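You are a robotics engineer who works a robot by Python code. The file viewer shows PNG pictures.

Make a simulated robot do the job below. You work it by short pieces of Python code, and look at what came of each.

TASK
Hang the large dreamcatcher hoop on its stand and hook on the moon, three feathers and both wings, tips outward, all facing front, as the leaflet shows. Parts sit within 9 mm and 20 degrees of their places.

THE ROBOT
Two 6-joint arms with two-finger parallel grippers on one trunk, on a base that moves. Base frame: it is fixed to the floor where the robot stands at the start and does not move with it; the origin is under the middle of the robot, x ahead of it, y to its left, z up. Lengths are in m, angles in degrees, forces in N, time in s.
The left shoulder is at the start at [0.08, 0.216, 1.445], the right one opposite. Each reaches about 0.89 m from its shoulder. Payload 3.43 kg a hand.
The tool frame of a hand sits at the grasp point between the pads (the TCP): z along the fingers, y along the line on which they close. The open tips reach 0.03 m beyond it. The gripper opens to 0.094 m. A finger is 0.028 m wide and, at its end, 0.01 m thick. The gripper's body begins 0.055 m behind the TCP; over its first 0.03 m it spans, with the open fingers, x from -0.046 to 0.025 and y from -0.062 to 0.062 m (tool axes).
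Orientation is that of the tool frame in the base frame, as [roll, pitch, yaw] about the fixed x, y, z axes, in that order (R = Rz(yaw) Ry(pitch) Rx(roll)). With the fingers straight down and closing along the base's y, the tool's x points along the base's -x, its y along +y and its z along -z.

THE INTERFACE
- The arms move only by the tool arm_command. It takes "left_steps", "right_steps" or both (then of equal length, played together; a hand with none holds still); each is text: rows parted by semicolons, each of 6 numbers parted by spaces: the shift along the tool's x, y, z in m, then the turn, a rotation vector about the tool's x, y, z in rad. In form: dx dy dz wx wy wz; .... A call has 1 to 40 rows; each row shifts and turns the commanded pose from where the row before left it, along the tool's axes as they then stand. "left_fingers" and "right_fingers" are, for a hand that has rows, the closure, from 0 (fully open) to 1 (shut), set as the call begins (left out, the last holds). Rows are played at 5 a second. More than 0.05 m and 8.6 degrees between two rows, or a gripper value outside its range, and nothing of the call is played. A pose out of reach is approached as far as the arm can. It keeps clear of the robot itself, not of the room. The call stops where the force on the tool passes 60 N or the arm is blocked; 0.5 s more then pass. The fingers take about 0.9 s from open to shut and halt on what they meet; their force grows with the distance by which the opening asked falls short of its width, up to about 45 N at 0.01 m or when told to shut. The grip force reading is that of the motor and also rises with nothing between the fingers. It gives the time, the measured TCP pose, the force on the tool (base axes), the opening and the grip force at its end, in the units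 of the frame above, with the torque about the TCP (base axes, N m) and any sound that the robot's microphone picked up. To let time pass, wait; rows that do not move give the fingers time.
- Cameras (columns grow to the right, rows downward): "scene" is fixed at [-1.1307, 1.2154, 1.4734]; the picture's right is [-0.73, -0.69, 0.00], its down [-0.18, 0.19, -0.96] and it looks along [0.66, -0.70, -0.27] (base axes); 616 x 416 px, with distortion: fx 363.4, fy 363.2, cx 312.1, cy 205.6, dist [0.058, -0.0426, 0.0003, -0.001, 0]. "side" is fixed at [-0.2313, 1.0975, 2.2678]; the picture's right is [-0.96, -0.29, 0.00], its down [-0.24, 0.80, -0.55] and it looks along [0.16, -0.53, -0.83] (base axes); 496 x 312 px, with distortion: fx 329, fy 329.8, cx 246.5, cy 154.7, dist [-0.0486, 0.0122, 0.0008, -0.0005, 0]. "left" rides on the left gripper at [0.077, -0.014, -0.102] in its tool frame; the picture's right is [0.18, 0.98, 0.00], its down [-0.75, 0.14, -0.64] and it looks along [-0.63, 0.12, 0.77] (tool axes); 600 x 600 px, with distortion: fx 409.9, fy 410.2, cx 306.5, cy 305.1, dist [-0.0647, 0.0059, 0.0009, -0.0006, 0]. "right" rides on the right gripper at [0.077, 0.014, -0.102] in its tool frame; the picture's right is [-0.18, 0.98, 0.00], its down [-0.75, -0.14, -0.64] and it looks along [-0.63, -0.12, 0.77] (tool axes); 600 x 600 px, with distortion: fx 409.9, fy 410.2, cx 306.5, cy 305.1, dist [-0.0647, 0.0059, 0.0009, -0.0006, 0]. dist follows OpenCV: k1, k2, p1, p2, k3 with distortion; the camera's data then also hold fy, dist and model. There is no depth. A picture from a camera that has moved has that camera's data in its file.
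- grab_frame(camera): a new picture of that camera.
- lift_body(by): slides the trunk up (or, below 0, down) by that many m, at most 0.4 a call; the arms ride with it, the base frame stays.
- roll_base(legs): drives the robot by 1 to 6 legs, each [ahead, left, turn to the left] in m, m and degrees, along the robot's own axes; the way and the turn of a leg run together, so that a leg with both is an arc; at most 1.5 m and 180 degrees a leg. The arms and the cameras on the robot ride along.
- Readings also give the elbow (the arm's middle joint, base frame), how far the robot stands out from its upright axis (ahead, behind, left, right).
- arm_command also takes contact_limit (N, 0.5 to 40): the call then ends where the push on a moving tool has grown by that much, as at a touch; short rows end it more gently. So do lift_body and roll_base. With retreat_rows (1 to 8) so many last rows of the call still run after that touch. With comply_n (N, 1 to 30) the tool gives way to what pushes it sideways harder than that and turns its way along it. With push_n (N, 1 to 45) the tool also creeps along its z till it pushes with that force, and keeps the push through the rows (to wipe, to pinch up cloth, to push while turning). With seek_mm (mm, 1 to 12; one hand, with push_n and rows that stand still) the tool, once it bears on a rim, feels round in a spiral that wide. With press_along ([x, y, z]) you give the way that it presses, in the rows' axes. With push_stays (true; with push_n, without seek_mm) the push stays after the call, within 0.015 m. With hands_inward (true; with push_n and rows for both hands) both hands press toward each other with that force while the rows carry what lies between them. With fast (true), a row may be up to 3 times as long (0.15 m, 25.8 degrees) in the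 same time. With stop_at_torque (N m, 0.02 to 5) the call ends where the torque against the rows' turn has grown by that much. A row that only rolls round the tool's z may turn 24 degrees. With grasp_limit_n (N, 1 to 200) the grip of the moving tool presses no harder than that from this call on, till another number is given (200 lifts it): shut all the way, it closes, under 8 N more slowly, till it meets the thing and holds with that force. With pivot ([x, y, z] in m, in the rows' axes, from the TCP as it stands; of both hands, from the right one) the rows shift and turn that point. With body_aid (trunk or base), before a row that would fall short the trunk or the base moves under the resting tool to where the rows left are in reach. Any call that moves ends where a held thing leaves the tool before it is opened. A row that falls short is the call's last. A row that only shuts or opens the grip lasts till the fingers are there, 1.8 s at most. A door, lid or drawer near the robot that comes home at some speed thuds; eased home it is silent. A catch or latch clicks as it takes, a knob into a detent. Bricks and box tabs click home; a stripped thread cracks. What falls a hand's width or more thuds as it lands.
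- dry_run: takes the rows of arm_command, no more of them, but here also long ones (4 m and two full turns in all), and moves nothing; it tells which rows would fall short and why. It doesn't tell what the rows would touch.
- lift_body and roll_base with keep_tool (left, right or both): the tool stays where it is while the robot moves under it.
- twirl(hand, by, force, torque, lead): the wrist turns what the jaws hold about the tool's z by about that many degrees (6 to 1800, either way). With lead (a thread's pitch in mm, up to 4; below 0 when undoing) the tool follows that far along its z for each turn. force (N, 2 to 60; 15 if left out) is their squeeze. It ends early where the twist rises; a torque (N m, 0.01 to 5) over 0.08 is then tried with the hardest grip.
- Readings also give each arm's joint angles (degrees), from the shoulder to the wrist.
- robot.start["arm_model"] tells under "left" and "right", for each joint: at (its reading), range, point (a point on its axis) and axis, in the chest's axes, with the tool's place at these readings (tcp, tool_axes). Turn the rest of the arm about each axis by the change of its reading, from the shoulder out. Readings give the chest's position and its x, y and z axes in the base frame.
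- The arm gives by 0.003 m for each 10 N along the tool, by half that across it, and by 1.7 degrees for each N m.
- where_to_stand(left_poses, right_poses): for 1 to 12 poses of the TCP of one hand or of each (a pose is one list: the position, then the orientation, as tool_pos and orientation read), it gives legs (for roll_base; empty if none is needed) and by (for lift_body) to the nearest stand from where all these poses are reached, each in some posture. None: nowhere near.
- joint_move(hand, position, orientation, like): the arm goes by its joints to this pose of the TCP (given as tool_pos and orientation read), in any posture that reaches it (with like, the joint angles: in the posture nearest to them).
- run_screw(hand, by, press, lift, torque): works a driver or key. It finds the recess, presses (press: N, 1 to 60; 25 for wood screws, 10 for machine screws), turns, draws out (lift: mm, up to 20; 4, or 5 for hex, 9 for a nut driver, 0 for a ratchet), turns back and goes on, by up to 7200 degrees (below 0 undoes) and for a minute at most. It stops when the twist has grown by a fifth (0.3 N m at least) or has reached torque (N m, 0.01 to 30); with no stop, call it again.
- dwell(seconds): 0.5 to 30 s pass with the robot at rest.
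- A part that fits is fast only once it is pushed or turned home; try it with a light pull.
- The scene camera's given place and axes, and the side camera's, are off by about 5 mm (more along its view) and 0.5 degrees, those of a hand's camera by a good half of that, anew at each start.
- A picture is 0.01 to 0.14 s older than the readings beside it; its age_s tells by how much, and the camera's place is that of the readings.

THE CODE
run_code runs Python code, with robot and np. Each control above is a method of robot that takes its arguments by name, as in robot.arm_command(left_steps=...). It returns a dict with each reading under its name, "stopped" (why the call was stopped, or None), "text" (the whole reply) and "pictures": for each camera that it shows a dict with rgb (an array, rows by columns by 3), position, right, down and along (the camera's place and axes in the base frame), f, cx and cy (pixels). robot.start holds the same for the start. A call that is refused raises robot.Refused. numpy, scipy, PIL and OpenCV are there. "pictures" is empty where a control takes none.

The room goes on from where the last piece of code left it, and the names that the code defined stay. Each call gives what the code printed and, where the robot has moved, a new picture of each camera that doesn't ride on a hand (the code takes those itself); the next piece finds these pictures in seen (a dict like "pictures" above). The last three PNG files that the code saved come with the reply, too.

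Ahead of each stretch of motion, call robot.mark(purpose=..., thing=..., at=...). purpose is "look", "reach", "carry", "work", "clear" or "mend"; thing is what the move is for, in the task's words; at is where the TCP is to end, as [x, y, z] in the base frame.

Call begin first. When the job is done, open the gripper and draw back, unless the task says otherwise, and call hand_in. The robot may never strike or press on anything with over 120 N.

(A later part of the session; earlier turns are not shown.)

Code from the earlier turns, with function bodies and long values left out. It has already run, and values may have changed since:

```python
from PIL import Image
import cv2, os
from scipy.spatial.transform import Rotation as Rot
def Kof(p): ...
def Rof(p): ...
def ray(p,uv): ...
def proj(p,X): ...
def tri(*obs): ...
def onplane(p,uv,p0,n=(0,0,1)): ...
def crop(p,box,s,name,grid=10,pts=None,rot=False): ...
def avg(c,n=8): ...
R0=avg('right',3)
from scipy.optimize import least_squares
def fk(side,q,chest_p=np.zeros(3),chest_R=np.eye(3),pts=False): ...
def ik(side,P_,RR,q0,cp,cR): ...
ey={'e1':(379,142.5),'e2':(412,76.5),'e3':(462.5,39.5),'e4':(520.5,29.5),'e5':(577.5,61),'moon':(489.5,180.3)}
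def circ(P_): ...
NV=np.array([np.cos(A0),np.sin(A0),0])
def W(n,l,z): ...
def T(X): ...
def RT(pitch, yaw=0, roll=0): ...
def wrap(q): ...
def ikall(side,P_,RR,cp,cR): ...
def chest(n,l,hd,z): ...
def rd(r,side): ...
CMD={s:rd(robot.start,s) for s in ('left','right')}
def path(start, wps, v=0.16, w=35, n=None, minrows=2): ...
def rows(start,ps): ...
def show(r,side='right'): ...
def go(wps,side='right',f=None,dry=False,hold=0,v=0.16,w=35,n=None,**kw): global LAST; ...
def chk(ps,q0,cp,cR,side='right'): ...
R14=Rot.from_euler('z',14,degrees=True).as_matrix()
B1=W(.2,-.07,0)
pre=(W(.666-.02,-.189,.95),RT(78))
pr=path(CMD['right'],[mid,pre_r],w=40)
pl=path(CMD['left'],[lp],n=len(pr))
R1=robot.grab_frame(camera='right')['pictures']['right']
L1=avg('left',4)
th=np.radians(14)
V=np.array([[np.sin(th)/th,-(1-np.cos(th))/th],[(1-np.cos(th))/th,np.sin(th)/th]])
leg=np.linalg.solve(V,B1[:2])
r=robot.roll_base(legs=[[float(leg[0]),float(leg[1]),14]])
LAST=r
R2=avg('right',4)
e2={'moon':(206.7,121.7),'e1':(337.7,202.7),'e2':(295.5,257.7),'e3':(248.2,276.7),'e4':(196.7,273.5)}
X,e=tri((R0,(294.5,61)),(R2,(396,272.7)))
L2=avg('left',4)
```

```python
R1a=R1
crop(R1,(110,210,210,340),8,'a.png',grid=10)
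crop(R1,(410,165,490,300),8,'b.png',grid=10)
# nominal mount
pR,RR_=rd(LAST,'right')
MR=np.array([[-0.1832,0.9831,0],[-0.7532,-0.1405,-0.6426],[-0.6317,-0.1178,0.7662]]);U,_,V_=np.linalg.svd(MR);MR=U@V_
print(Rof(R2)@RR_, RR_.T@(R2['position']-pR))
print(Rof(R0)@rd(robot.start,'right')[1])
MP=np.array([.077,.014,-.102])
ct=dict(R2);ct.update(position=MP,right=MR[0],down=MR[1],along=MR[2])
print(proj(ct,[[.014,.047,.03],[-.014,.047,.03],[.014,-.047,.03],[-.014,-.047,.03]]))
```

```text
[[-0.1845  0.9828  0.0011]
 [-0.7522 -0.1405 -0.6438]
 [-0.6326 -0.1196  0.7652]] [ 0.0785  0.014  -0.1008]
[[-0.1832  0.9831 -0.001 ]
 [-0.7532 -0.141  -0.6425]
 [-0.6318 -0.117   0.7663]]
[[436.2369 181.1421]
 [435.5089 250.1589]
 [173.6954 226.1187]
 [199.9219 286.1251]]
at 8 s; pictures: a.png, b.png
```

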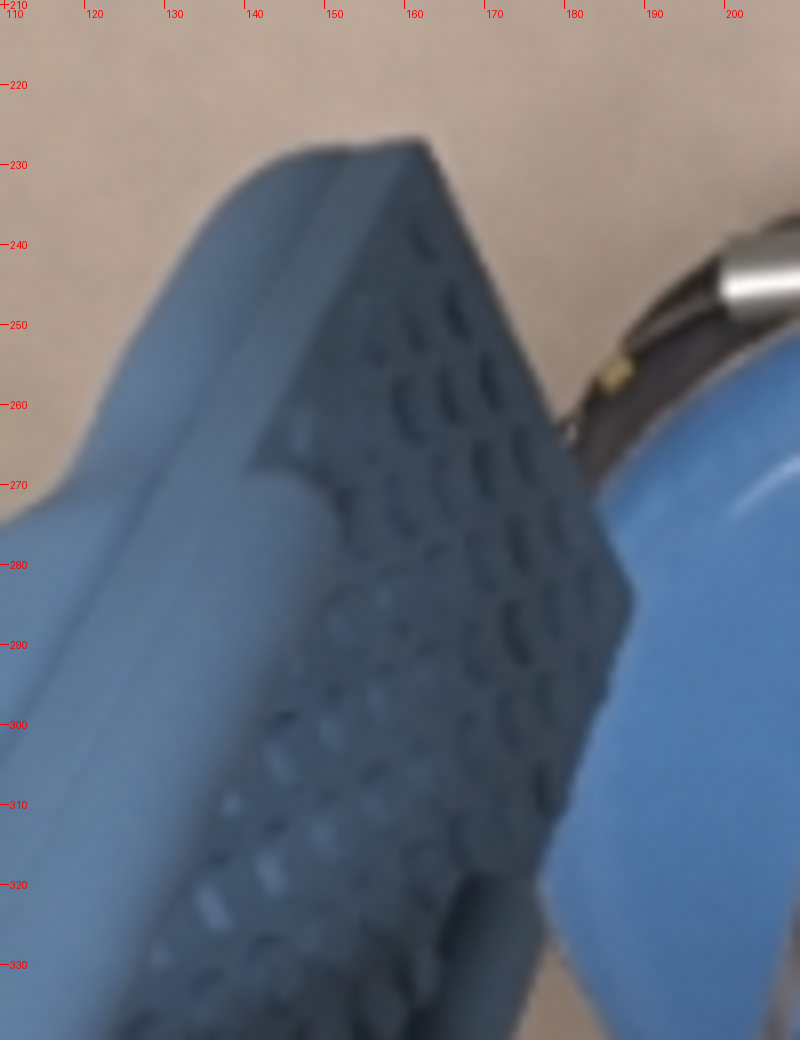

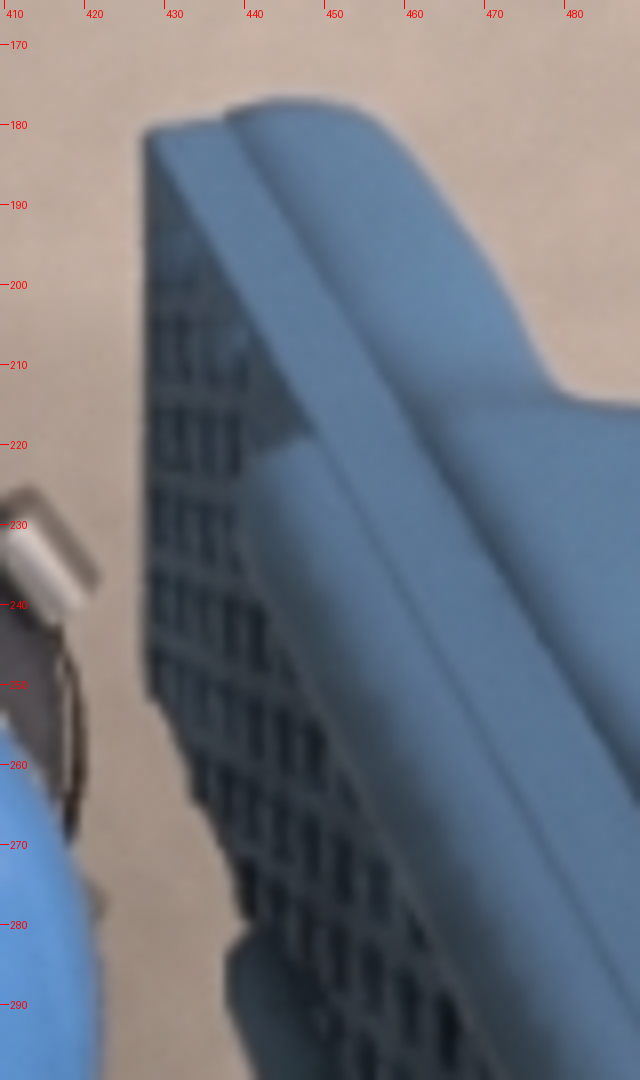

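```python
def toolpose(p,r=None):
    # tool pose from the camera's data, averaged with the TCP reading
    R=Rof(p).T@MR; t=np.array(p['position'])-R@MP
    if r is not None:
        t2,R2_=rd(r,'right'); t=(t+t2)/2; R=Rot.from_matrix([R,R2_]).mean().as_matrix()
    return t,R
VW={}
def addview(name,p,r): p=dict(p);p['tool']=toolpose(p,r);p['dv']=np.zeros(6);VW[name]=p;return p
addview('R0',R0,robot.start);addview('R2',R2,LAST)
MNT=np.zeros(6)
def camtool(m=None):
    m=MNT if m is None else m
    M=MR@Rot.from_rotvec(m[3:]).as_matrix().T
    c={k:R2[k] for k in ('f','fy','cx','cy','dist')};c.update(position=MP+m[:3],right=M[0],down=M[1],along=M[2]);return c
def camat(t,R,m=None):
    c=camtool(m);c.update(position=t+R@c['position'],right=R@c['right'],down=R@c['down'],along=R@c['along']);return c
def vtool(name,dv=None):
    p=VW[name];dv=p['dv'] if dv is None else dv;t,R=p['tool'];return t+dv[:3],Rot.from_rotvec(dv[3:]).as_matrix()@R
def cam(name,m=None,dv=None):
    c=camat(*vtool(name,dv),m);c['rgb']=VW[name]['rgb'];return c
PADUV=np.array([(427.3,180.5),(427.3,250),(162.6,226.6),(189,285)])
OBS={k:{'R0':ey[k],'R2':e2[k]} for k in e2};OBS['corner']={'R0':(294.5,61),'R2':(396,272.7)}
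PT={}
def ba(OBS,sig=0.5,verbose=True):
    global MNT
    names=[k for k in OBS if len(OBS[k])>1];vs=sorted({v for k in names for v in OBS[k]})
    X0=[tri(*[(cam(v),uv) for v,uv in OBS[k].items()])[0] for k in names]
    def f(x):
        m=x[:6];pad=x[6:9];dv=x[9:9+6*len(vs)].reshape(-1,6);X=x[9+6*len(vs):].reshape(-1,3)
        o=[m[:3]/.003,m[3:]/np.radians(.3),pad/np.array([.0004,.0004,.0007]),(dv/np.r_[[.0005]*3,[np.radians(.07)]*3]).ravel()]
        hx,hy,z=np.array([.014,.047,.03])+pad
        o.append(((proj(camtool(m),[[hx,hy,z],[-hx,hy,z],[hx,-hy,z],[-hx,-hy,z]])-PADUV)/.7).ravel())
        for j,v in enumerate(vs):
            idx=[i for i,k in enumerate(names) if v in OBS[k]]
            o.append(((proj(cam(v,m,dv[j]),X[idx])-np.array([OBS[names[i]][v] for i in idx]))/sig).ravel())
        return np.concatenate(o)
    x0=np.r_[MNT,np.zeros(3),np.zeros(6*len(vs)),np.ravel(X0)]
    s=least_squares(f,x0,x_scale=1e-3,loss='soft_l1',f_scale=2.);x=s.x
    MNT=x[:6]
    for j,v in enumerate(vs): VW[v]['dv']=x[9+6*j:15+6*j]
    C=np.linalg.pinv(s.jac.T@s.jac);sd=np.sqrt(np.diag(C))
    for i,k in enumerate(names): PT[k]=x[9+6*len(vs)+3*i:][:3]
    print('mount mm',MNT[:3]*1e3,'deg',np.degrees(MNT[3:]),'sd',sd[:3]*1e3,'pad',x[6:9]*1e3,'cost',s.cost)
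    if verbose:
        for v in vs: print(v,VW[v]['dv'][:3]*1e3,np.degrees(VW[v]['dv'][3:]))
        for i,k in enumerate(names): print(k,T(PT[k]),'sd',(sd[9+6*len(vs)+3*i:][:3]*1e3).round(1),[np.round(proj(cam(v),PT[k])[0]-uv,1).tolist() for v,uv in OBS[k].items()])
ba(OBS)
zh=np.mean([PT[k][2] for k in e2]);c2=cam('R2')
outer2=[(104.5,145),(110,113),(125,80),(150,52),(175,37.5),(210,32.5),(250,39),(290,65),(320,110),(331,157),(325,195),(310,225),(270,260),(225,269)]
inner2=[(167,160),(170,137),(183,117),(225,108),(250,121),(265,145),(269,167),(260,195),(245,207),(220,213.5),(195,205),(175,186)]
print('z',zh,'top',T(onplane(c2,(180.2,19.2),zh)))
print(circ(T(np.array([onplane(c2,u,zh) for u in outer2]))),circ(T(np.array([onplane(c2,u,zh) for u in inner2]))))
for a,b in (((172.3,19.5),(189,19.5)),((164.5,18),(195.5,21)),((199,121.5),(214.5,121.5)),((192,121),(221,121)),((241,277),(255,277)),((236,277),(259.5,277))):
    print(np.linalg.norm(onplane(c2,a,zh)-onplane(c2,b,zh)))
print('rail',[T(onplane(c2,u,zh-.003)) for u in [(269,39),(255,43),(307,241),(121,73),(135,72)]])
```

```text
mount mm [-1.3404  3.5688  1.4669] deg [ 0.1017 -0.1166 -0.0711] sd [0.8481 0.5269 1.1824] pad [-0.25    0.0511 -0.0886] cost 2.886769770087766
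R0 [ 0.0391 -0.0786  0.0805] [-0.0054 -0.0049  0.0119]
R2 [-0.0391  0.0786 -0.0805] [ 0.0059  0.0031 -0.0139]
moon [ 0.6955 -0.1365  0.804 ] sd [0.7 1.2 3.1] [[0.2, -0.0], [0.1, -0.0]]
e1 [ 0.6341 -0.2054  0.804 ] sd [0.5 0.5 2.8] [[0.1, -0.0], [0.1, -0.0]]
e2 [ 0.6017 -0.1717  0.8036] sd [0.6 0.6 2.8] [[-0.0, 0.0], [-0.0, 0.0]]
e3 [ 0.5933 -0.1363  0.8039] sd [0.7 0.9 2.8] [[-0.1, 0.0], [-0.1, 0.0]]
e4 [ 0.6018 -0.1012  0.8041] sd [0.8 1.2 2.8] [[0.0, -0.0], [0.1, -0.0]]
corner [ 0.5659 -0.2409  0.7739] sd [0.7 0.6 3.5] [[-0.2, 0.1], [-0.2, 0.0]]
z 0.8039106046677984 top [ 0.7491 -0.1366  0.8039]
(array([ 0.671 , -0.1361]), np.float64(0.07001578035534477), np.float64(0.0006374324823678354)) (array([ 0.6715, -0.1364]), np.float64(0.031895629572175836), np.float64(0.00023207066283435012))
0.009256110131812021
0.017118003091808796
0.00932468583971712
0.01744023299117217
0.00986751999718823
0.016565360015340314
rail [array([ 0.7305, -0.1818,  0.8009]), array([ 0.7301, -0.1737,  0.8009]), array([ 0.6112, -0.1813,  0.8009]), array([ 0.7311, -0.0933,  0.8009]), array([ 0.7298, -0.1017,  0.8009])]
at 8 s; pictures: none, as the robot has not moved
```

```python
def snap(name,n=3,r=None):
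    p=avg('right',n);return addview(name,p,r or LAST)
def fcl(w): return float(np.clip(1-w/0.094,0,1))
hp=W(.671,-.1856,.824)
robot.mark(purpose='reach',thing='large dreamcatcher hoop',at=hp.tolist())
r=go([(W(.671,-.1856,.862),RT(90))],f=fcl(.054),v=.12)
snap('R3')
c=cam('R3')
pp=proj(c,[PT[k] for k in e2]+[W(.7491,-.1366,.804)]);print(pp)
crop(c,(0,0,600,400),2.5,'a.png',grid=20,pts=pp)
```

```text
t 9.9 stopped None right nlz [ 0.6712 -0.1862  0.8602] cmd [ 0.671  -0.1856  0.862 ] dR [0.1 0.1 0.2] F [0.4, 0.7, -0.2] w 0.054 gf 0.0 q [-14.5, 7.4, 0.0, 85.0, 0.1, -92.2, -165.4] chest [0.2114, -0.0201, 1.4447]
[[164.613  171.7199]
 [355.0246 269.7859]
 [297.9831 328.7169]
 [238.0491 348.5017]
 [172.2929 346.1787]
 [102.6606  18.0165]]
at 10 s; pictures: scene, side, a.png
```

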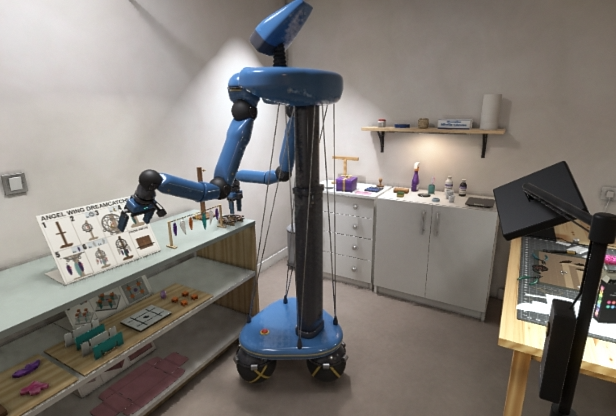

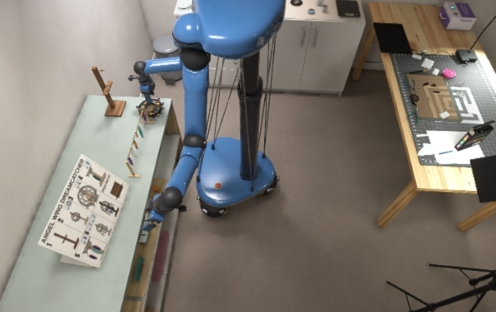

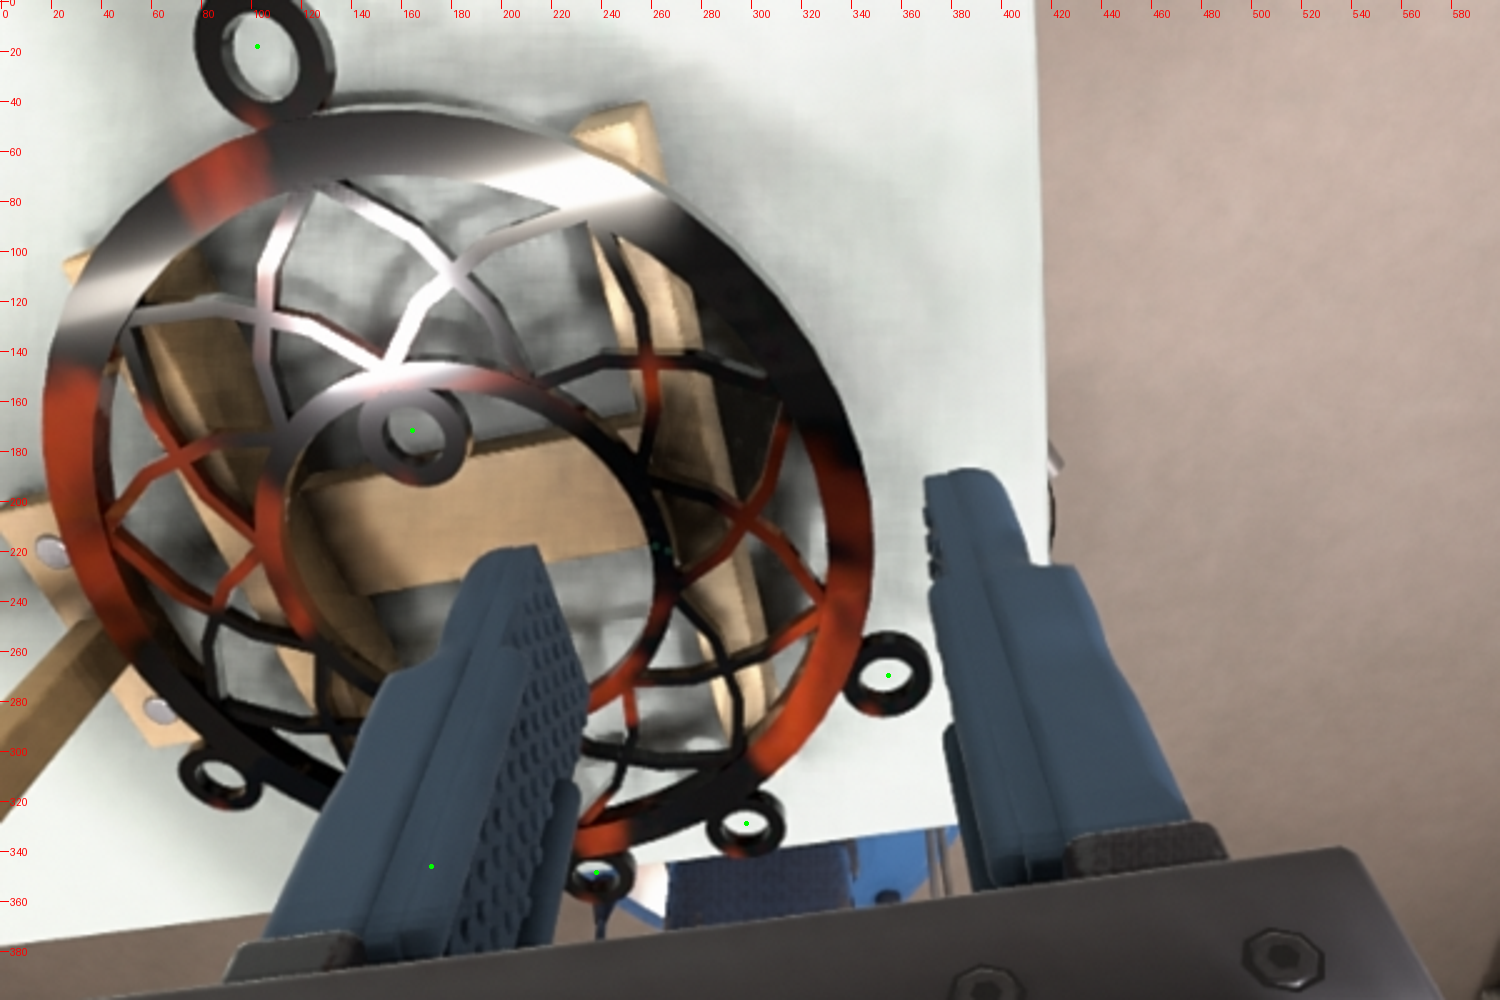

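```python
OBS['top']={'R2':(180.4,19.7),'R3':(105.5,19.5)}
OBS['e5']={'R0':ey['e5'],'R3':(87.5,309.5)}
for k,uv in {'moon':(165.8,172.5),'e1':(354.5,269),'e2':(298,329),'e3':(239,349)}.items(): OBS[k]['R3']=uv
ba(OBS)
HE=['top','moon','e1','e2','e3','e4','e5']
cc=circ(T(np.array([PT[k] for k in ['top','e1','e2','e3','e4','e5']])));print(cc)
zh=np.mean([PT[k][2] for k in HE])
hp=W(cc[0][0],cc[0][1]-.0494,zh+.021);print(T(hp))
```

```text
mount mm [-1.2649  3.3829  1.3141] deg [ 0.0383 -0.1223 -0.0833] sd [0.7307 0.4647 1.0599] pad [-0.2395  0.0734 -0.1358] cost 5.7519959468009265
R0 [ 0.0134 -0.2493  0.0593] [-0.009  -0.0007  0.0037]
R2 [-0.1743  0.1172 -0.2674] [ 0.0071  0.0184 -0.0182]
R3 [0.1603 0.1265 0.2032] [-0.0055 -0.0123  0.0104]
moon [ 0.6953 -0.1367  0.8043] sd [0.5 0.6 1.4] [[-0.1, -0.0], [0.2, 0.0], [-0.2, 0.0]]
e1 [ 0.6341 -0.2053  0.8035] sd [0.4 0.4 1.3] [[0.1, -0.3], [-0.2, -0.4], [0.3, 0.2]]
e2 [ 0.6016 -0.1717  0.8037] sd [0.5 0.4 1.3] [[0.0, 0.0], [-0.2, 0.0], [0.1, -0.0]]
e3 [ 0.5932 -0.1365  0.8042] sd [0.6 0.5 1.3] [[-0.3, 0.1], [0.0, 0.2], [-0.4, -0.0]]
e4 [ 0.6017 -0.1012  0.8042] sd [0.6 0.7 1.5] [[-0.1, 0.0], [-0.1, 0.0]]
corner [ 0.5658 -0.2409  0.7741] sd [0.6 0.5 1.9] [[-0.2, 0.1], [-0.3, 0.0]]
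top [ 0.7488 -0.1366  0.8029] sd [0.6 1.  2.2] [[0.3, 0.1], [-0.1, -0.0]]
e5 [ 0.6348 -0.0676  0.8038] sd [0.6 0.8 1.3] [[0.4, 0.1], [0.3, -0.1]]
(array([ 0.671 , -0.1366]), np.float64(0.0778342129133492), np.float64(7.542084029774844e-05))
[ 0.671  -0.186   0.8248]
at 10 s; pictures: none, as the robot has not moved
```

```python
robot.mark(purpose='reach',thing='large dreamcatcher hoop',at=hp.tolist())
r=go([(hp+np.array([0,0,.0005]),RT(90))],v=.06)
if not r['stopped'] and abs(r['right_wrist_force'][2])<2.5:
    r=go([CMD['right']],f=1.0,n=1,grasp_limit_n=18)
snap('R4')
c=cam('R4');pp=proj(c,[PT[k] for k in HE])
crop(c,(0,0,600,400),2.5,'a.png',grid=20,pts=pp)
```

```text
t 11.4 stopped None right nlz [ 0.67   -0.1864  0.8246] cmd [ 0.671  -0.186   0.8253] dR [0.1 0.2 0.1] F [0.7, -0.2, -0.1] w 0.054 gf 0.1 q [-14.5, 8.2, 0.0, 77.4, 0.1, -85.3, -165.4] chest [0.2113, -0.0201, 1.4447]
t 12.9 stopped None right nlz [ 0.6696 -0.1863  0.8244] cmd [ 0.671  -0.186   0.8253] dR [0.1 0.2 0.1] F [0.3, -0.4, 1.3] w 0.0402 gf 17.5 q [-14.6, 8.1, 0.0, 77.4, 0.0, -85.3, -165.4] chest [0.2114, -0.02, 1.4447]
at 13 s; pictures: scene, side, a.png
```

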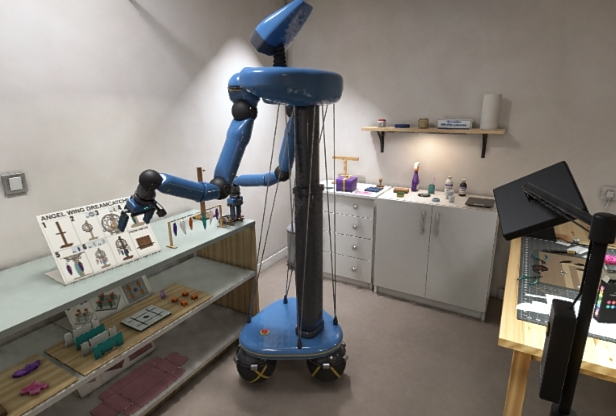

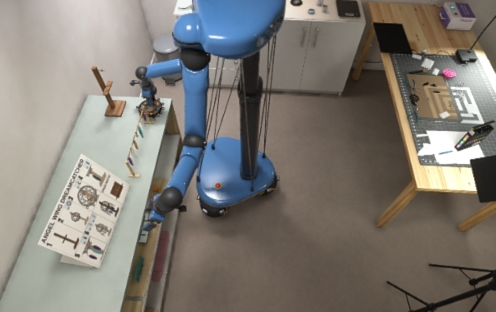

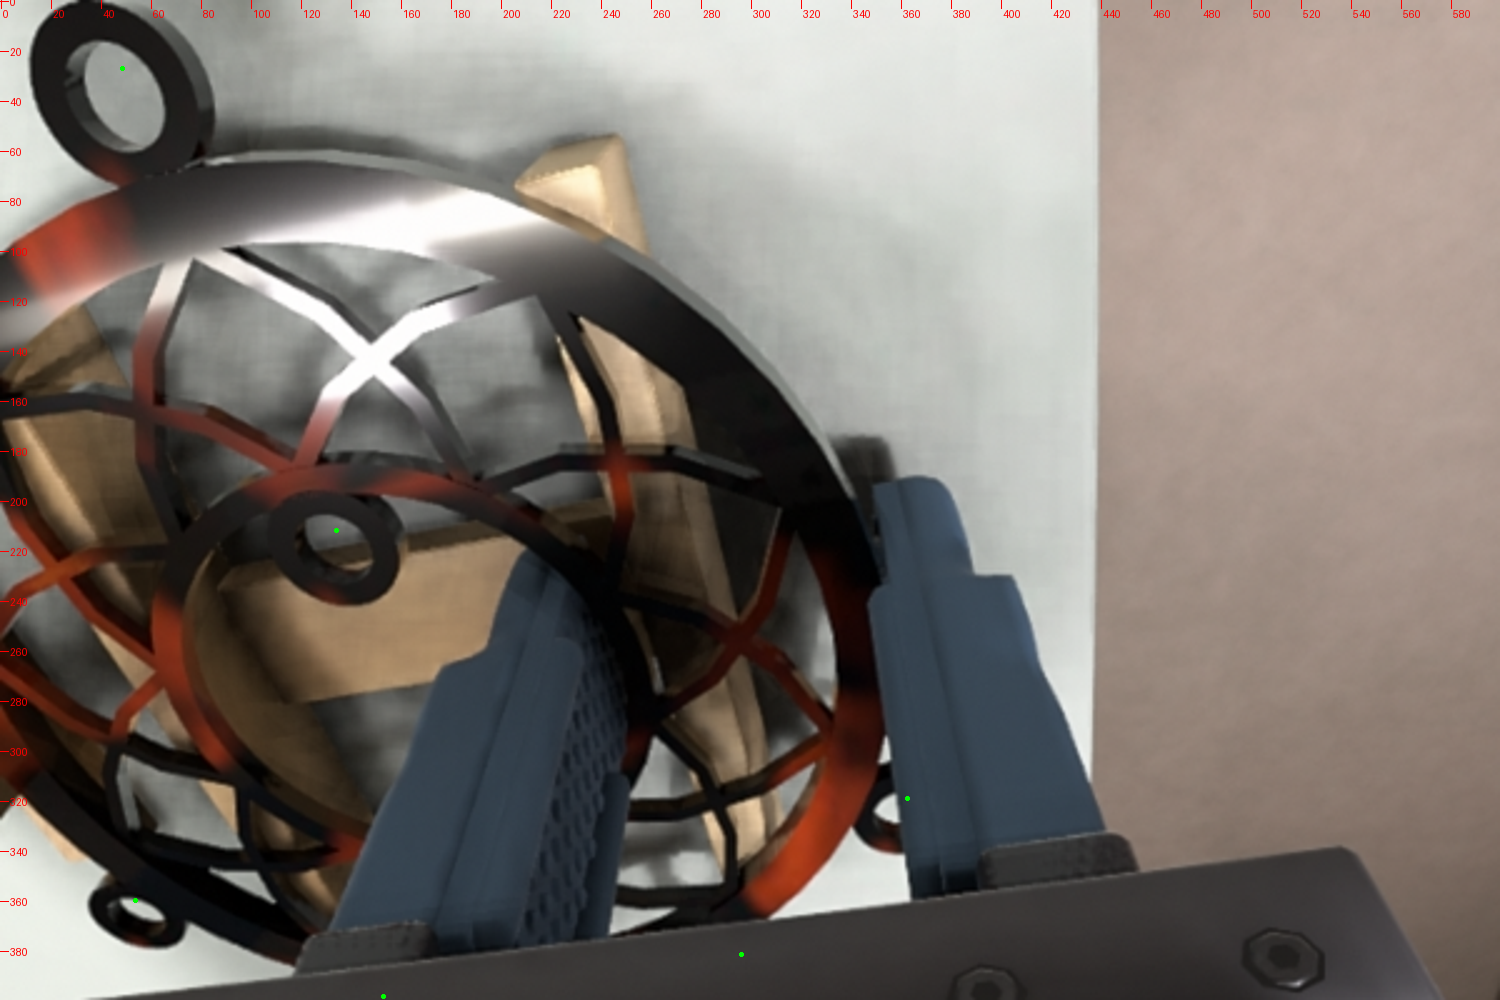

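```python
print('rack post base',T(onplane(cam('R2'),(116,198),.78)))
wps=[(W(.671,-.188,.87),RT(90)),(W(.69,-.191,.96),RT(52)),(W(.715,-.187,1.01),RT(24)),(W(.745,-.148,1.035),RT(0))]
ps=go(wps,dry=True,v=.12,w=30)
cp,cR=chest(.2,-.07,14,1.445)
print(chk(ps,LAST['right_joint angles'],cp,cR)[::3].round())
robot.mark(purpose='carry',thing='large dreamcatcher hoop',at=W(.845,-.19,1.007).tolist())
r=go(wps,v=.12,w=30)
snap('R5')
crop(cam('R5'),(0,0,600,400),2.5,'a.png',grid=20)
```

```text
rack post base [ 0.6589 -0.0509  0.78  ]
19 rows every row is in reach
[[ -14.    8.   78.   -0.  -87. -166.    0.]
 [ -15.    4.   94.   -2.  -91. -165.    0.]
 [ -17.   -4.  107.   -7.  -80. -163.    0.]
 [ -19.  -10.  114.  -14.  -63. -159.    0.]
 [ -21.  -14.  114.  -26.  -45. -150.    0.]
 [ -24.  -13.  107.  -57.  -29. -121.    0.]
 [ -28.   -9.   98.  -93.  -28.  -86.    0.]]
t 17.3 stopped None right nlz [ 0.7439 -0.148   1.0347] cmd [ 0.745 -0.148  1.035] dR [-0.    0.07 -0.07] F [0.3, -0.1, -0.4] w 0.0402 gf 16.8 q [-28.0, -9.5, 0.0, 97.7, -93.5, -27.8, -86.1] chest [0.2113, -0.0201, 1.4447]
at 17 s; pictures: scene, side, a.png
```

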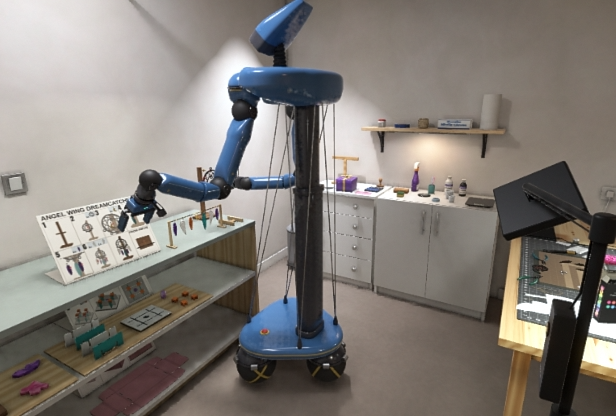

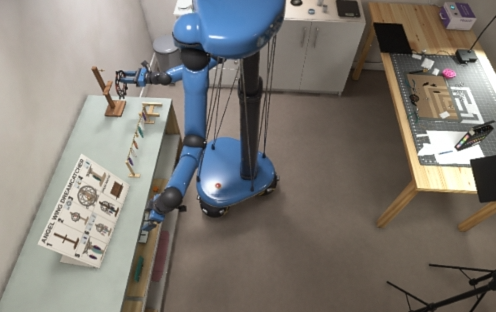

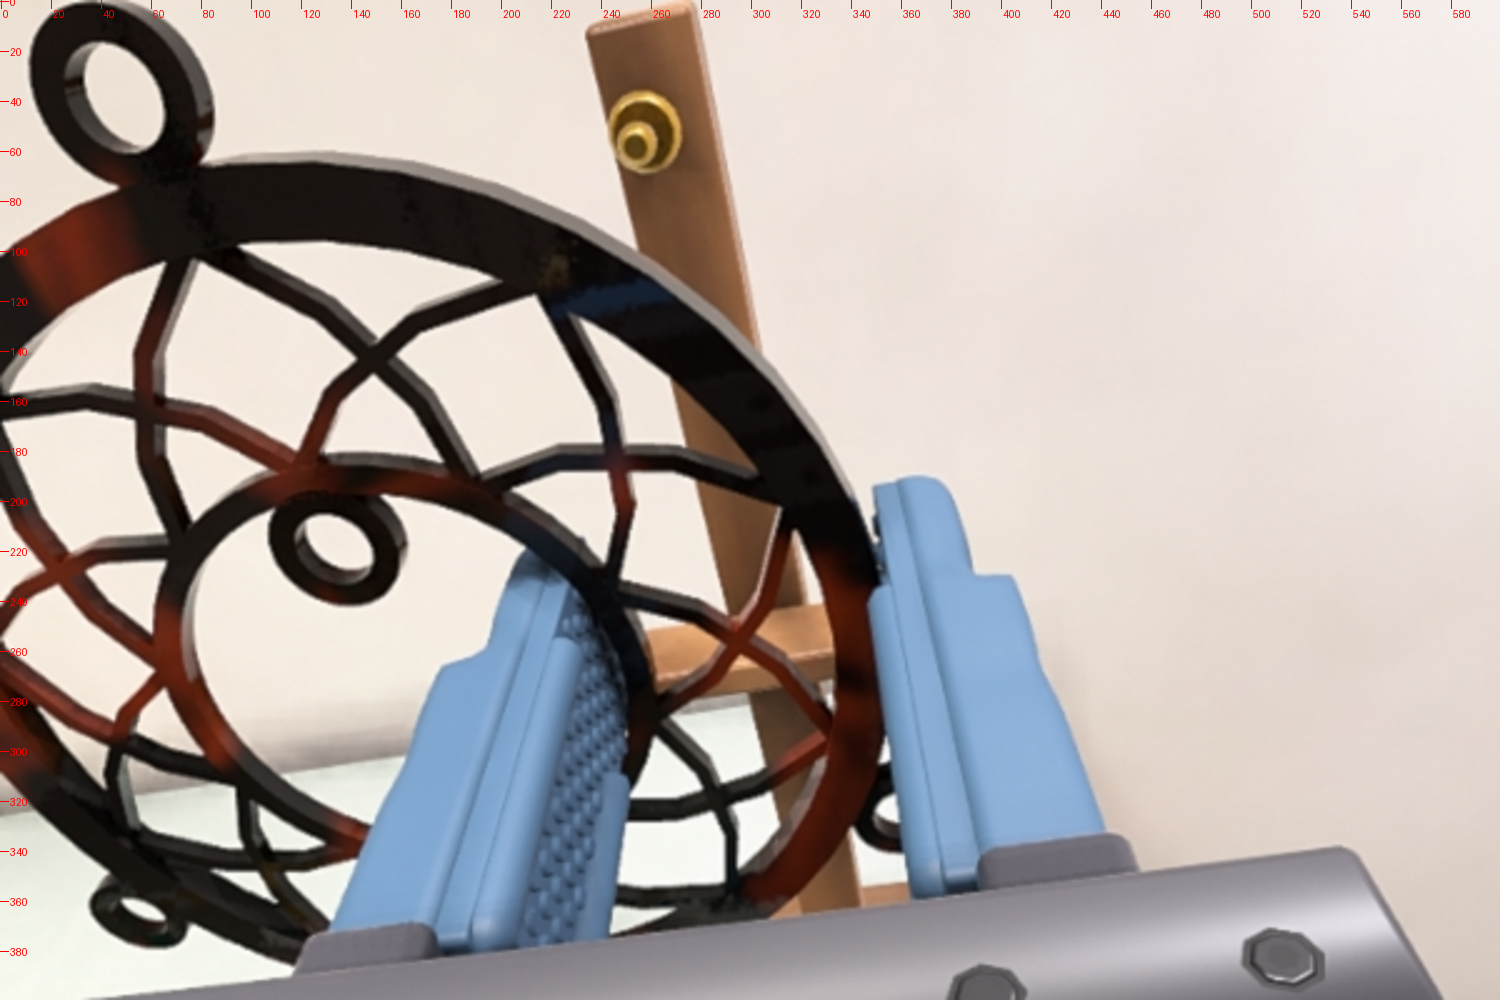

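```python
snap('R5',6)
c=cam('R5')
a=crop(c,(225,0,295,80),12,None,grid=10);b=crop(c,(0,0,100,90),10,None,grid=10)
im=Image.new('RGB',(1840,960));im.paste(a,(0,0));im.paste(b,(840,0));im.save('a.png')
S1=avg('scene');D1=avg('side')
a=crop(S1,(185,155,235,225),14,None);b=crop(D1,(85,55,145,120),14,None)
im=Image.new('RGB',(1540,980));im.paste(a,(0,0));im.paste(b,(700,0));im.save('b.png')
```

```text
at 17 s; pictures: a.png, b.png
```

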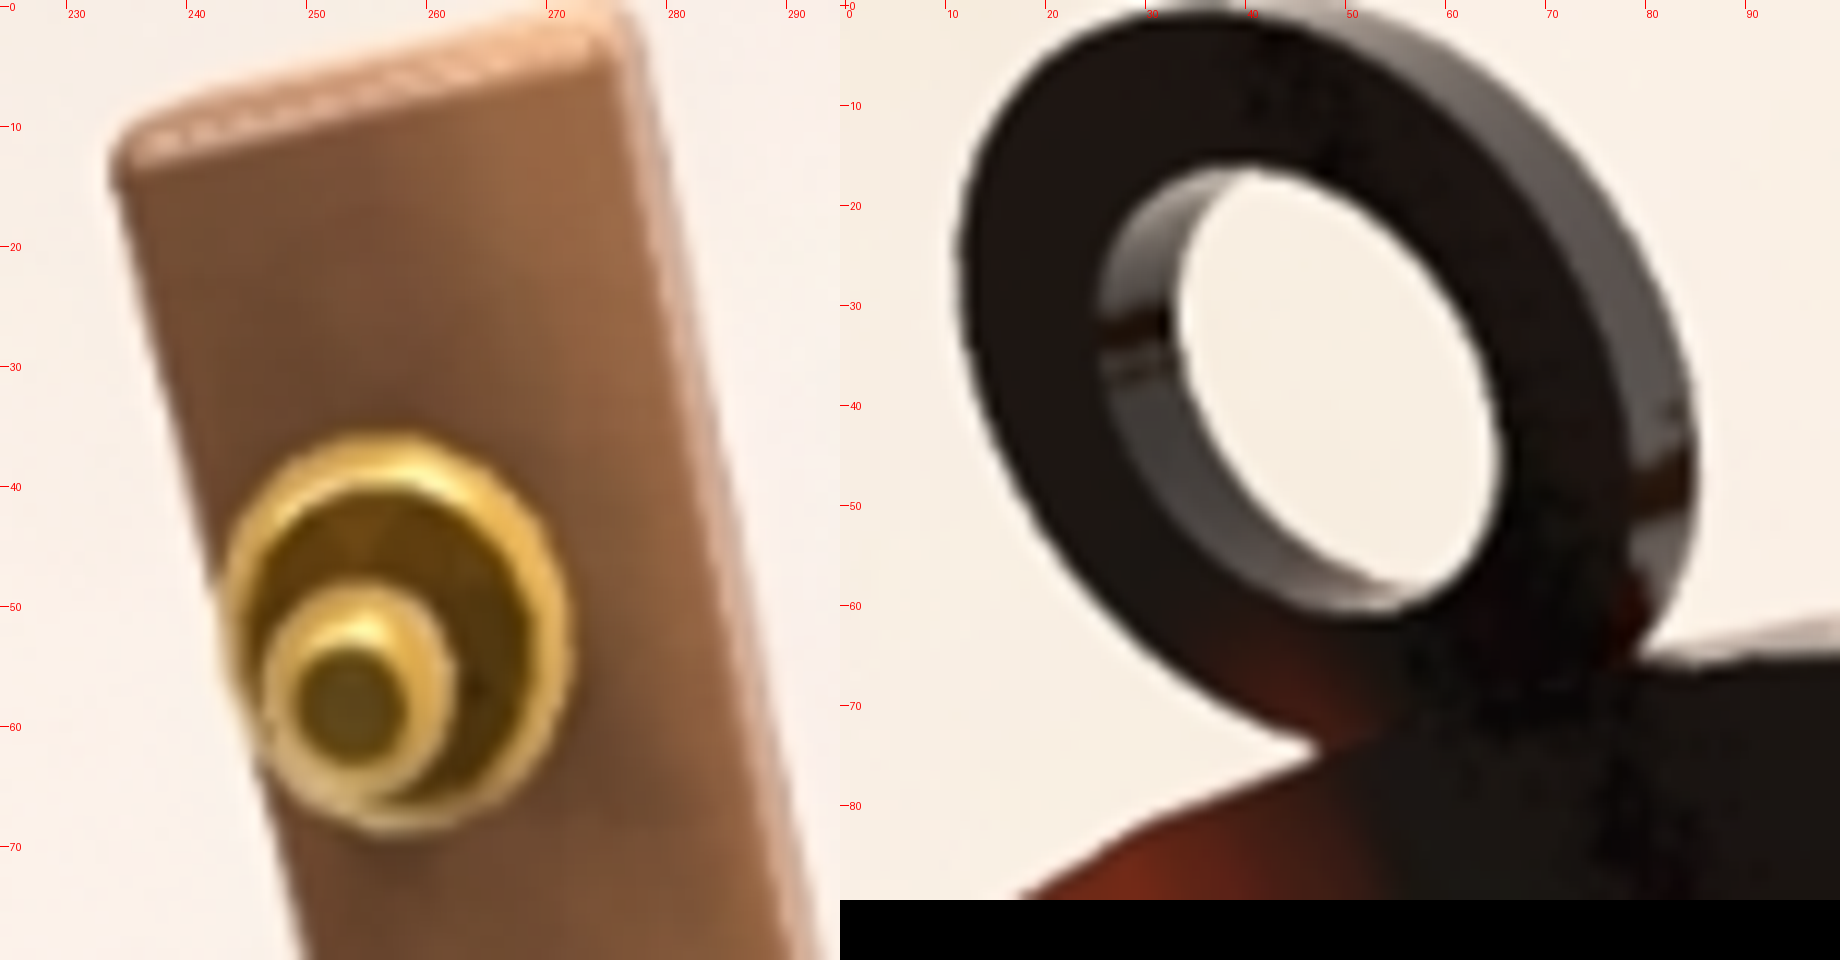

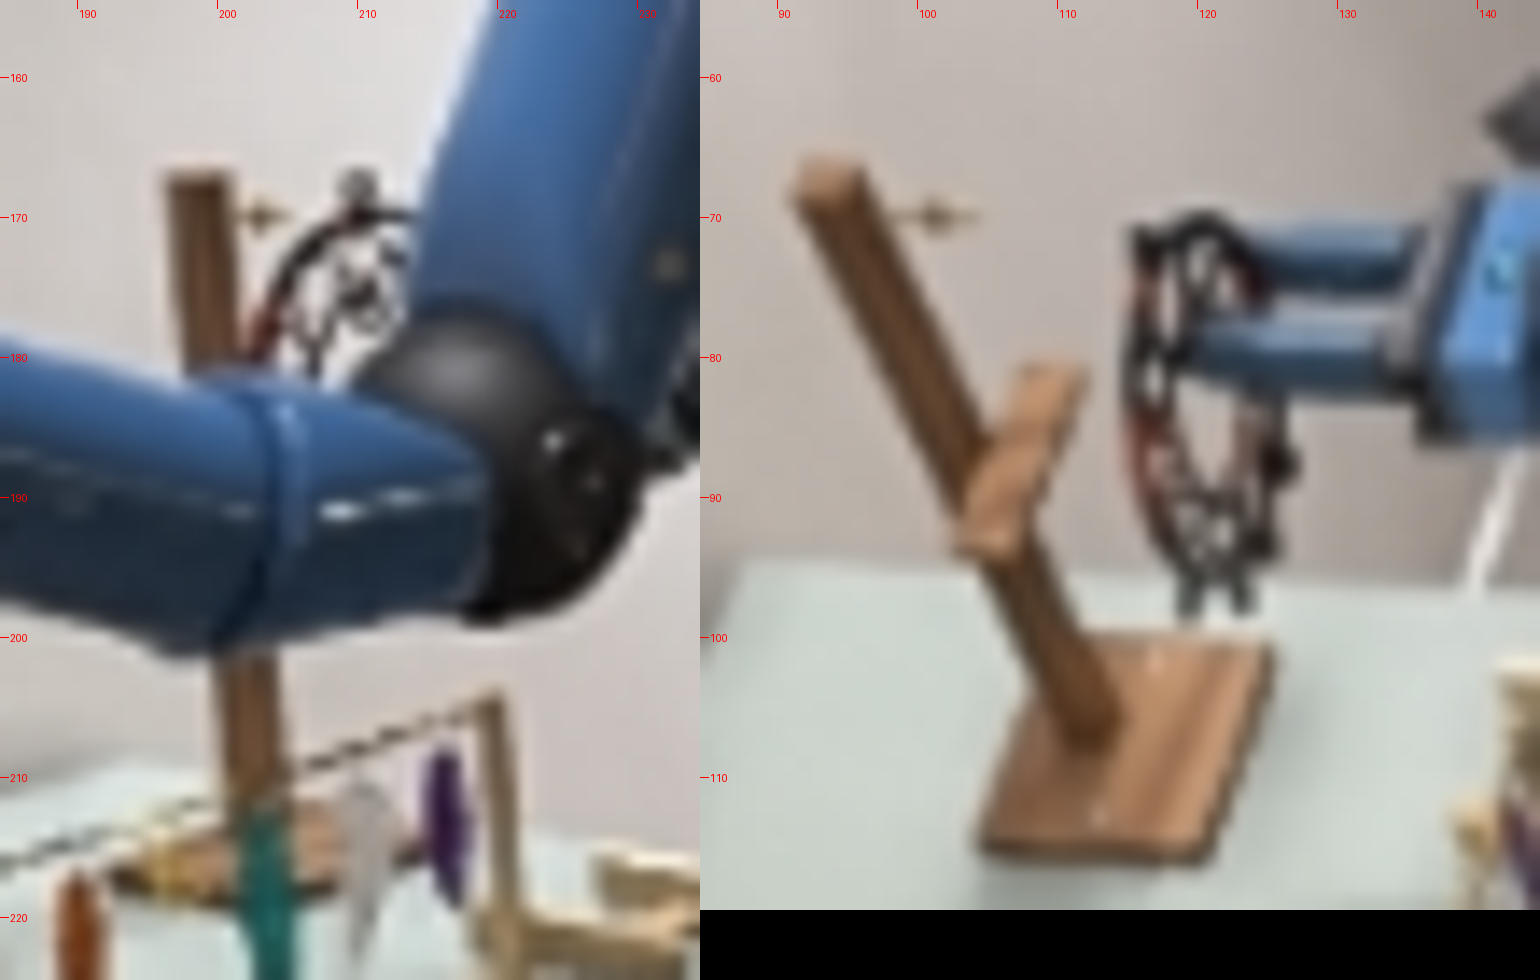

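```python
def rays(c,uv):
    n=cv2.undistortPointsIter(np.array(uv,float).reshape(-1,1,2),Kof(c),np.array(c['dist']),None,None,(3,50,1e-9))[:,0]
    d=np.c_[n,np.ones(len(n))]@Rof(c);return d/np.linalg.norm(d,axis=1)[:,None]
def contour(rgb,thr,ch=2,step=4):
    g=cv2.resize(rgb[...,ch].astype(np.float32),None,fx=4,fy=4,interpolation=cv2.INTER_CUBIC)
    cs,_=cv2.findContours((g<thr).astype(np.uint8),cv2.RETR_LIST,cv2.CHAIN_APPROX_NONE)
    p=np.vstack([c[::step,0] for c in cs if len(c)>40]).astype(float);p=(p+.5)/4-.5
    return p[(p>1).all(1)&(p<598).all(1)]
# hoop frame: x up, y right, z away from the viewer
for k in HE:
    d=T(PT[k])[:2]-cc[0];print(k,np.linalg.norm(d),np.degrees(np.arctan2(-d[1],d[0])))
RE=.0778
EY={'top':(RE,0.),'moon':(.0243,0.)}
for k,a in (('e1',118),('e2',153),('e3',180),('e4',-153),('e5',-118)): EY[k]=(RE*np.cos(np.radians(a)),RE*np.sin(np.radians(a)))
G=dict(t=.003,ri=.005,ro=.0085,R=.0697,Ri=.063,r=.032)
def hres(o,d,t,R,G):
    oo=(o-t)@R;dd=d@R
    F=[(oo+dd*((s*G['t']/2-oo[2])/dd[:,2:3]))[:,:2] for s in (-1,1)]
    out=[]
    for k,e in EY.items():
        D=[np.linalg.norm(f-e,axis=1) for f in F]
        out+= [np.maximum(*D)-G['ri'],np.minimum(*D)-G['ro']]
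    D=[np.linalg.norm(f,axis=1) for f in F]
    out+=[np.minimum(*D)-G['R'],np.maximum(*D)-G['Ri'],np.maximum(*D)-G['r']]
    return np.array(out)
def hfit(c,uv,t,R,free=(),gates=(.002,.001,.0005,.0004),G=G):
    o=np.array(c['position']);d=rays(c,uv);G=dict(G)
    for gate in gates:
        r_=hres(o,d,t,R,G);j=np.abs(r_).argmin(0);ok=np.abs(r_).min(0)<gate
        def un(x):
            g=dict(G);g.update({k:G[k]+x[6+i] for i,k in enumerate(free)});return t+x[:3],Rot.from_rotvec(x[3:6]).as_matrix()@R,g
        def f(x): return hres(o,d[ok],*un(x))[j[ok],np.arange(ok.sum())]*1e3
        s=least_squares(f,np.zeros(6+len(free)),x_scale=1e-3,loss='cauchy',f_scale=gate*300);t,R,G=un(s.x)
    return t,R,G,uv[ok],np.std(s.fun),np.bincount(j[ok],minlength=17)
uv=contour(VW['R5']['rgb'],175,2);uv=uv[(uv[:,0]<345)&(uv[:,1]<385)]
ct=camtool();ct['rgb']=VW['R5']['rgb']
t,R,G1,used,sd,cnt=hfit(ct,uv,np.array([-.001,-.0492,.0195]),np.eye(3),free=('t','ri','ro','R','Ri','r'))
print(t,np.degrees(Rot.from_matrix(R).as_rotvec()),G1,sd,cnt)
HT=(t,R);print('top eyelet in tool',t+R@np.r_[EY['top'],0])
crop(ct,(0,0,400,400),3,'a.png',grid=20,pts=used[::3])
c=cam('R5')
for k,u in (('tip',(253.8,58.3)),('bead',(254.3,57)),('collar',(257.5,52.2))):
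    print(k,[T(onplane(c,u,W(n,0,0),NV)) for n in (.845,.865)])
```

```text
top 0.0777877208062127 -0.009600141519766375
moon 0.02432491079633716 0.19217207839838132
e1 0.07795325221473709 118.20624971593932
e2 0.07773621800907181 153.19938360187393
e3 0.07780227850856326 -179.93802736258286
e4 0.0778101571388874 -152.8939471785821
e5 0.07791543155566498 -117.67261446348112
[-0.0015 -0.0503  0.0209] [ 0.3025 -0.1477 -0.2077] {'t': np.float64(0.0050480676679078105), 'ri': np.float64(0.005235021856299537), 'ro': np.float64(0.008351260950102798), 'R': np.float64(0.07013830572007038), 'Ri': np.float64(0.06201567942162665), 'r': np.float64(0.03229375509397123)} 0.13283440251359757 [103 155  70 102   0   6   0   0   0   0   0   0  17  17 364 295 208]
top eyelet in tool [ 0.0763 -0.0506  0.0211]
tip [array([ 0.845 , -0.1378,  1.0857]), array([ 0.865 , -0.135 ,  1.0832])]
bead [array([ 0.845 , -0.1381,  1.0861]), array([ 0.865 , -0.1353,  1.0837])]
collar [array([ 0.845 , -0.1399,  1.0877]), array([ 0.865 , -0.1373,  1.0854])]
at 17 s; pictures: a.png
```

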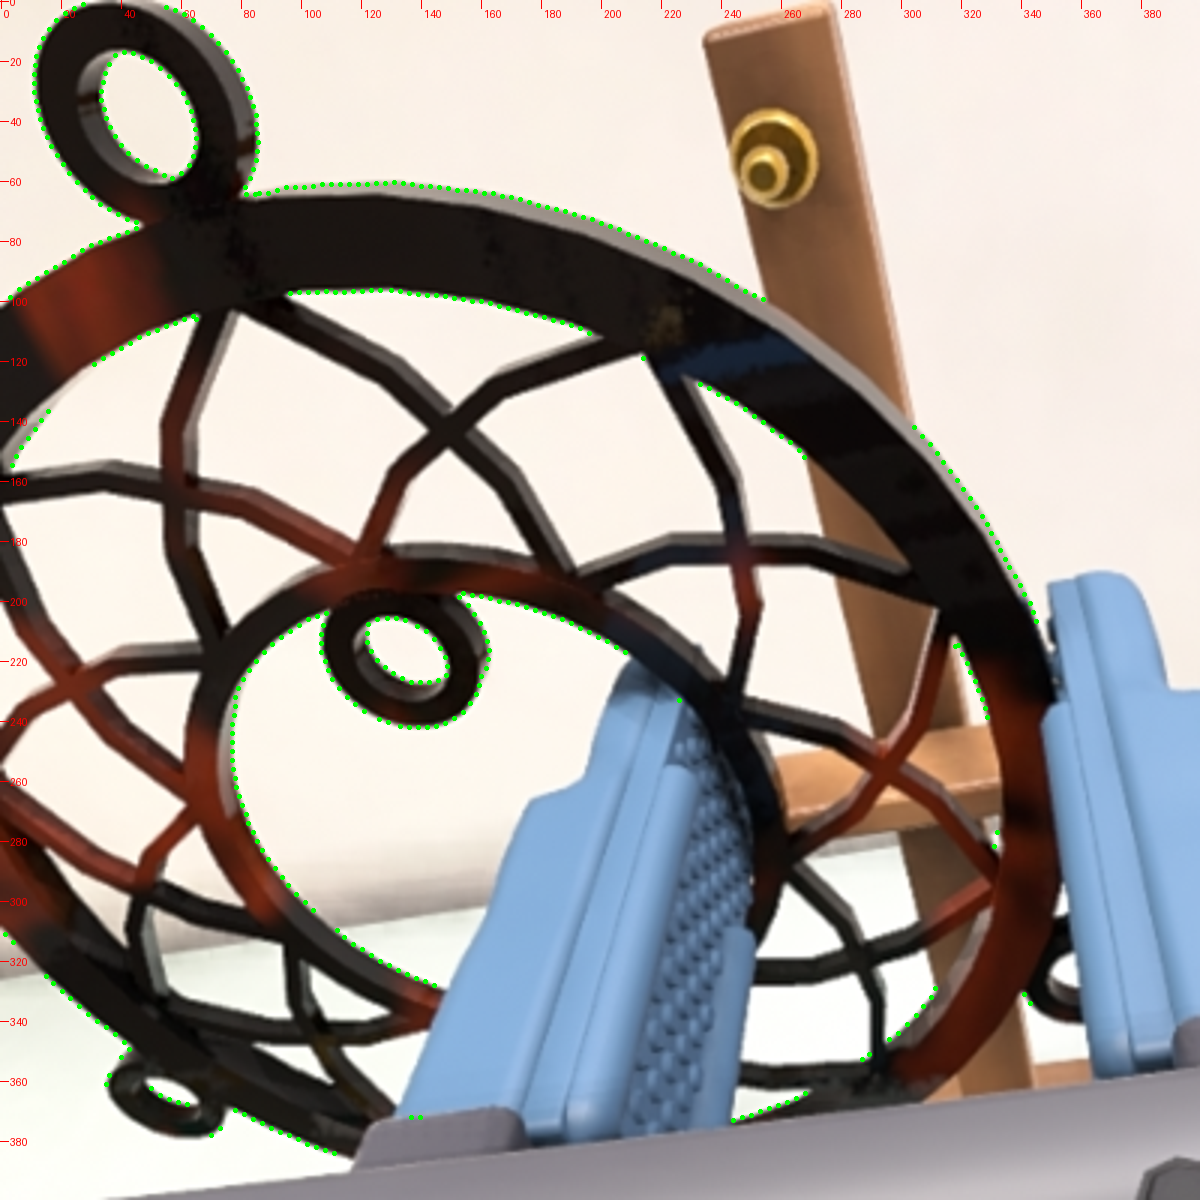

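```python
G.update(t=.005,ri=.0052,ro=.00835,R=.0701,Ri=.062,r=.0322)
ET=HT[0]+HT[1]@np.r_[EY['top'],0]
tgt=W(.81,-.138,1.0857)-RT(0)@ET
robot.mark(purpose='carry',thing='large dreamcatcher hoop',at=(W(.857,-.138,1.083)-RT(0)@ET).tolist())
r=go([(tgt,RT(0))],v=.08)
snap('R6',5)
c=cam('R6')
a=crop(c,(0,0,600,400),2.5,'a.png',grid=20);b=crop(c,(0,0,170,90),9,'b.png',grid=10)
```

```text
t 19.0 stopped None right nlz [ 0.7873 -0.1902  1.0089] cmd [ 0.7889 -0.1886  1.0094] dR [ 0.1  -0.09 -0.05] F [0.7, 0.2, 0.7] w 0.0398 gf 16.9 q [-17.8, -4.7, 0.0, 88.4, -109.2, -18.6, -69.8] chest [0.2113, -0.0202, 1.4447]
at 19 s; pictures: scene, side, a.png, b.png
```

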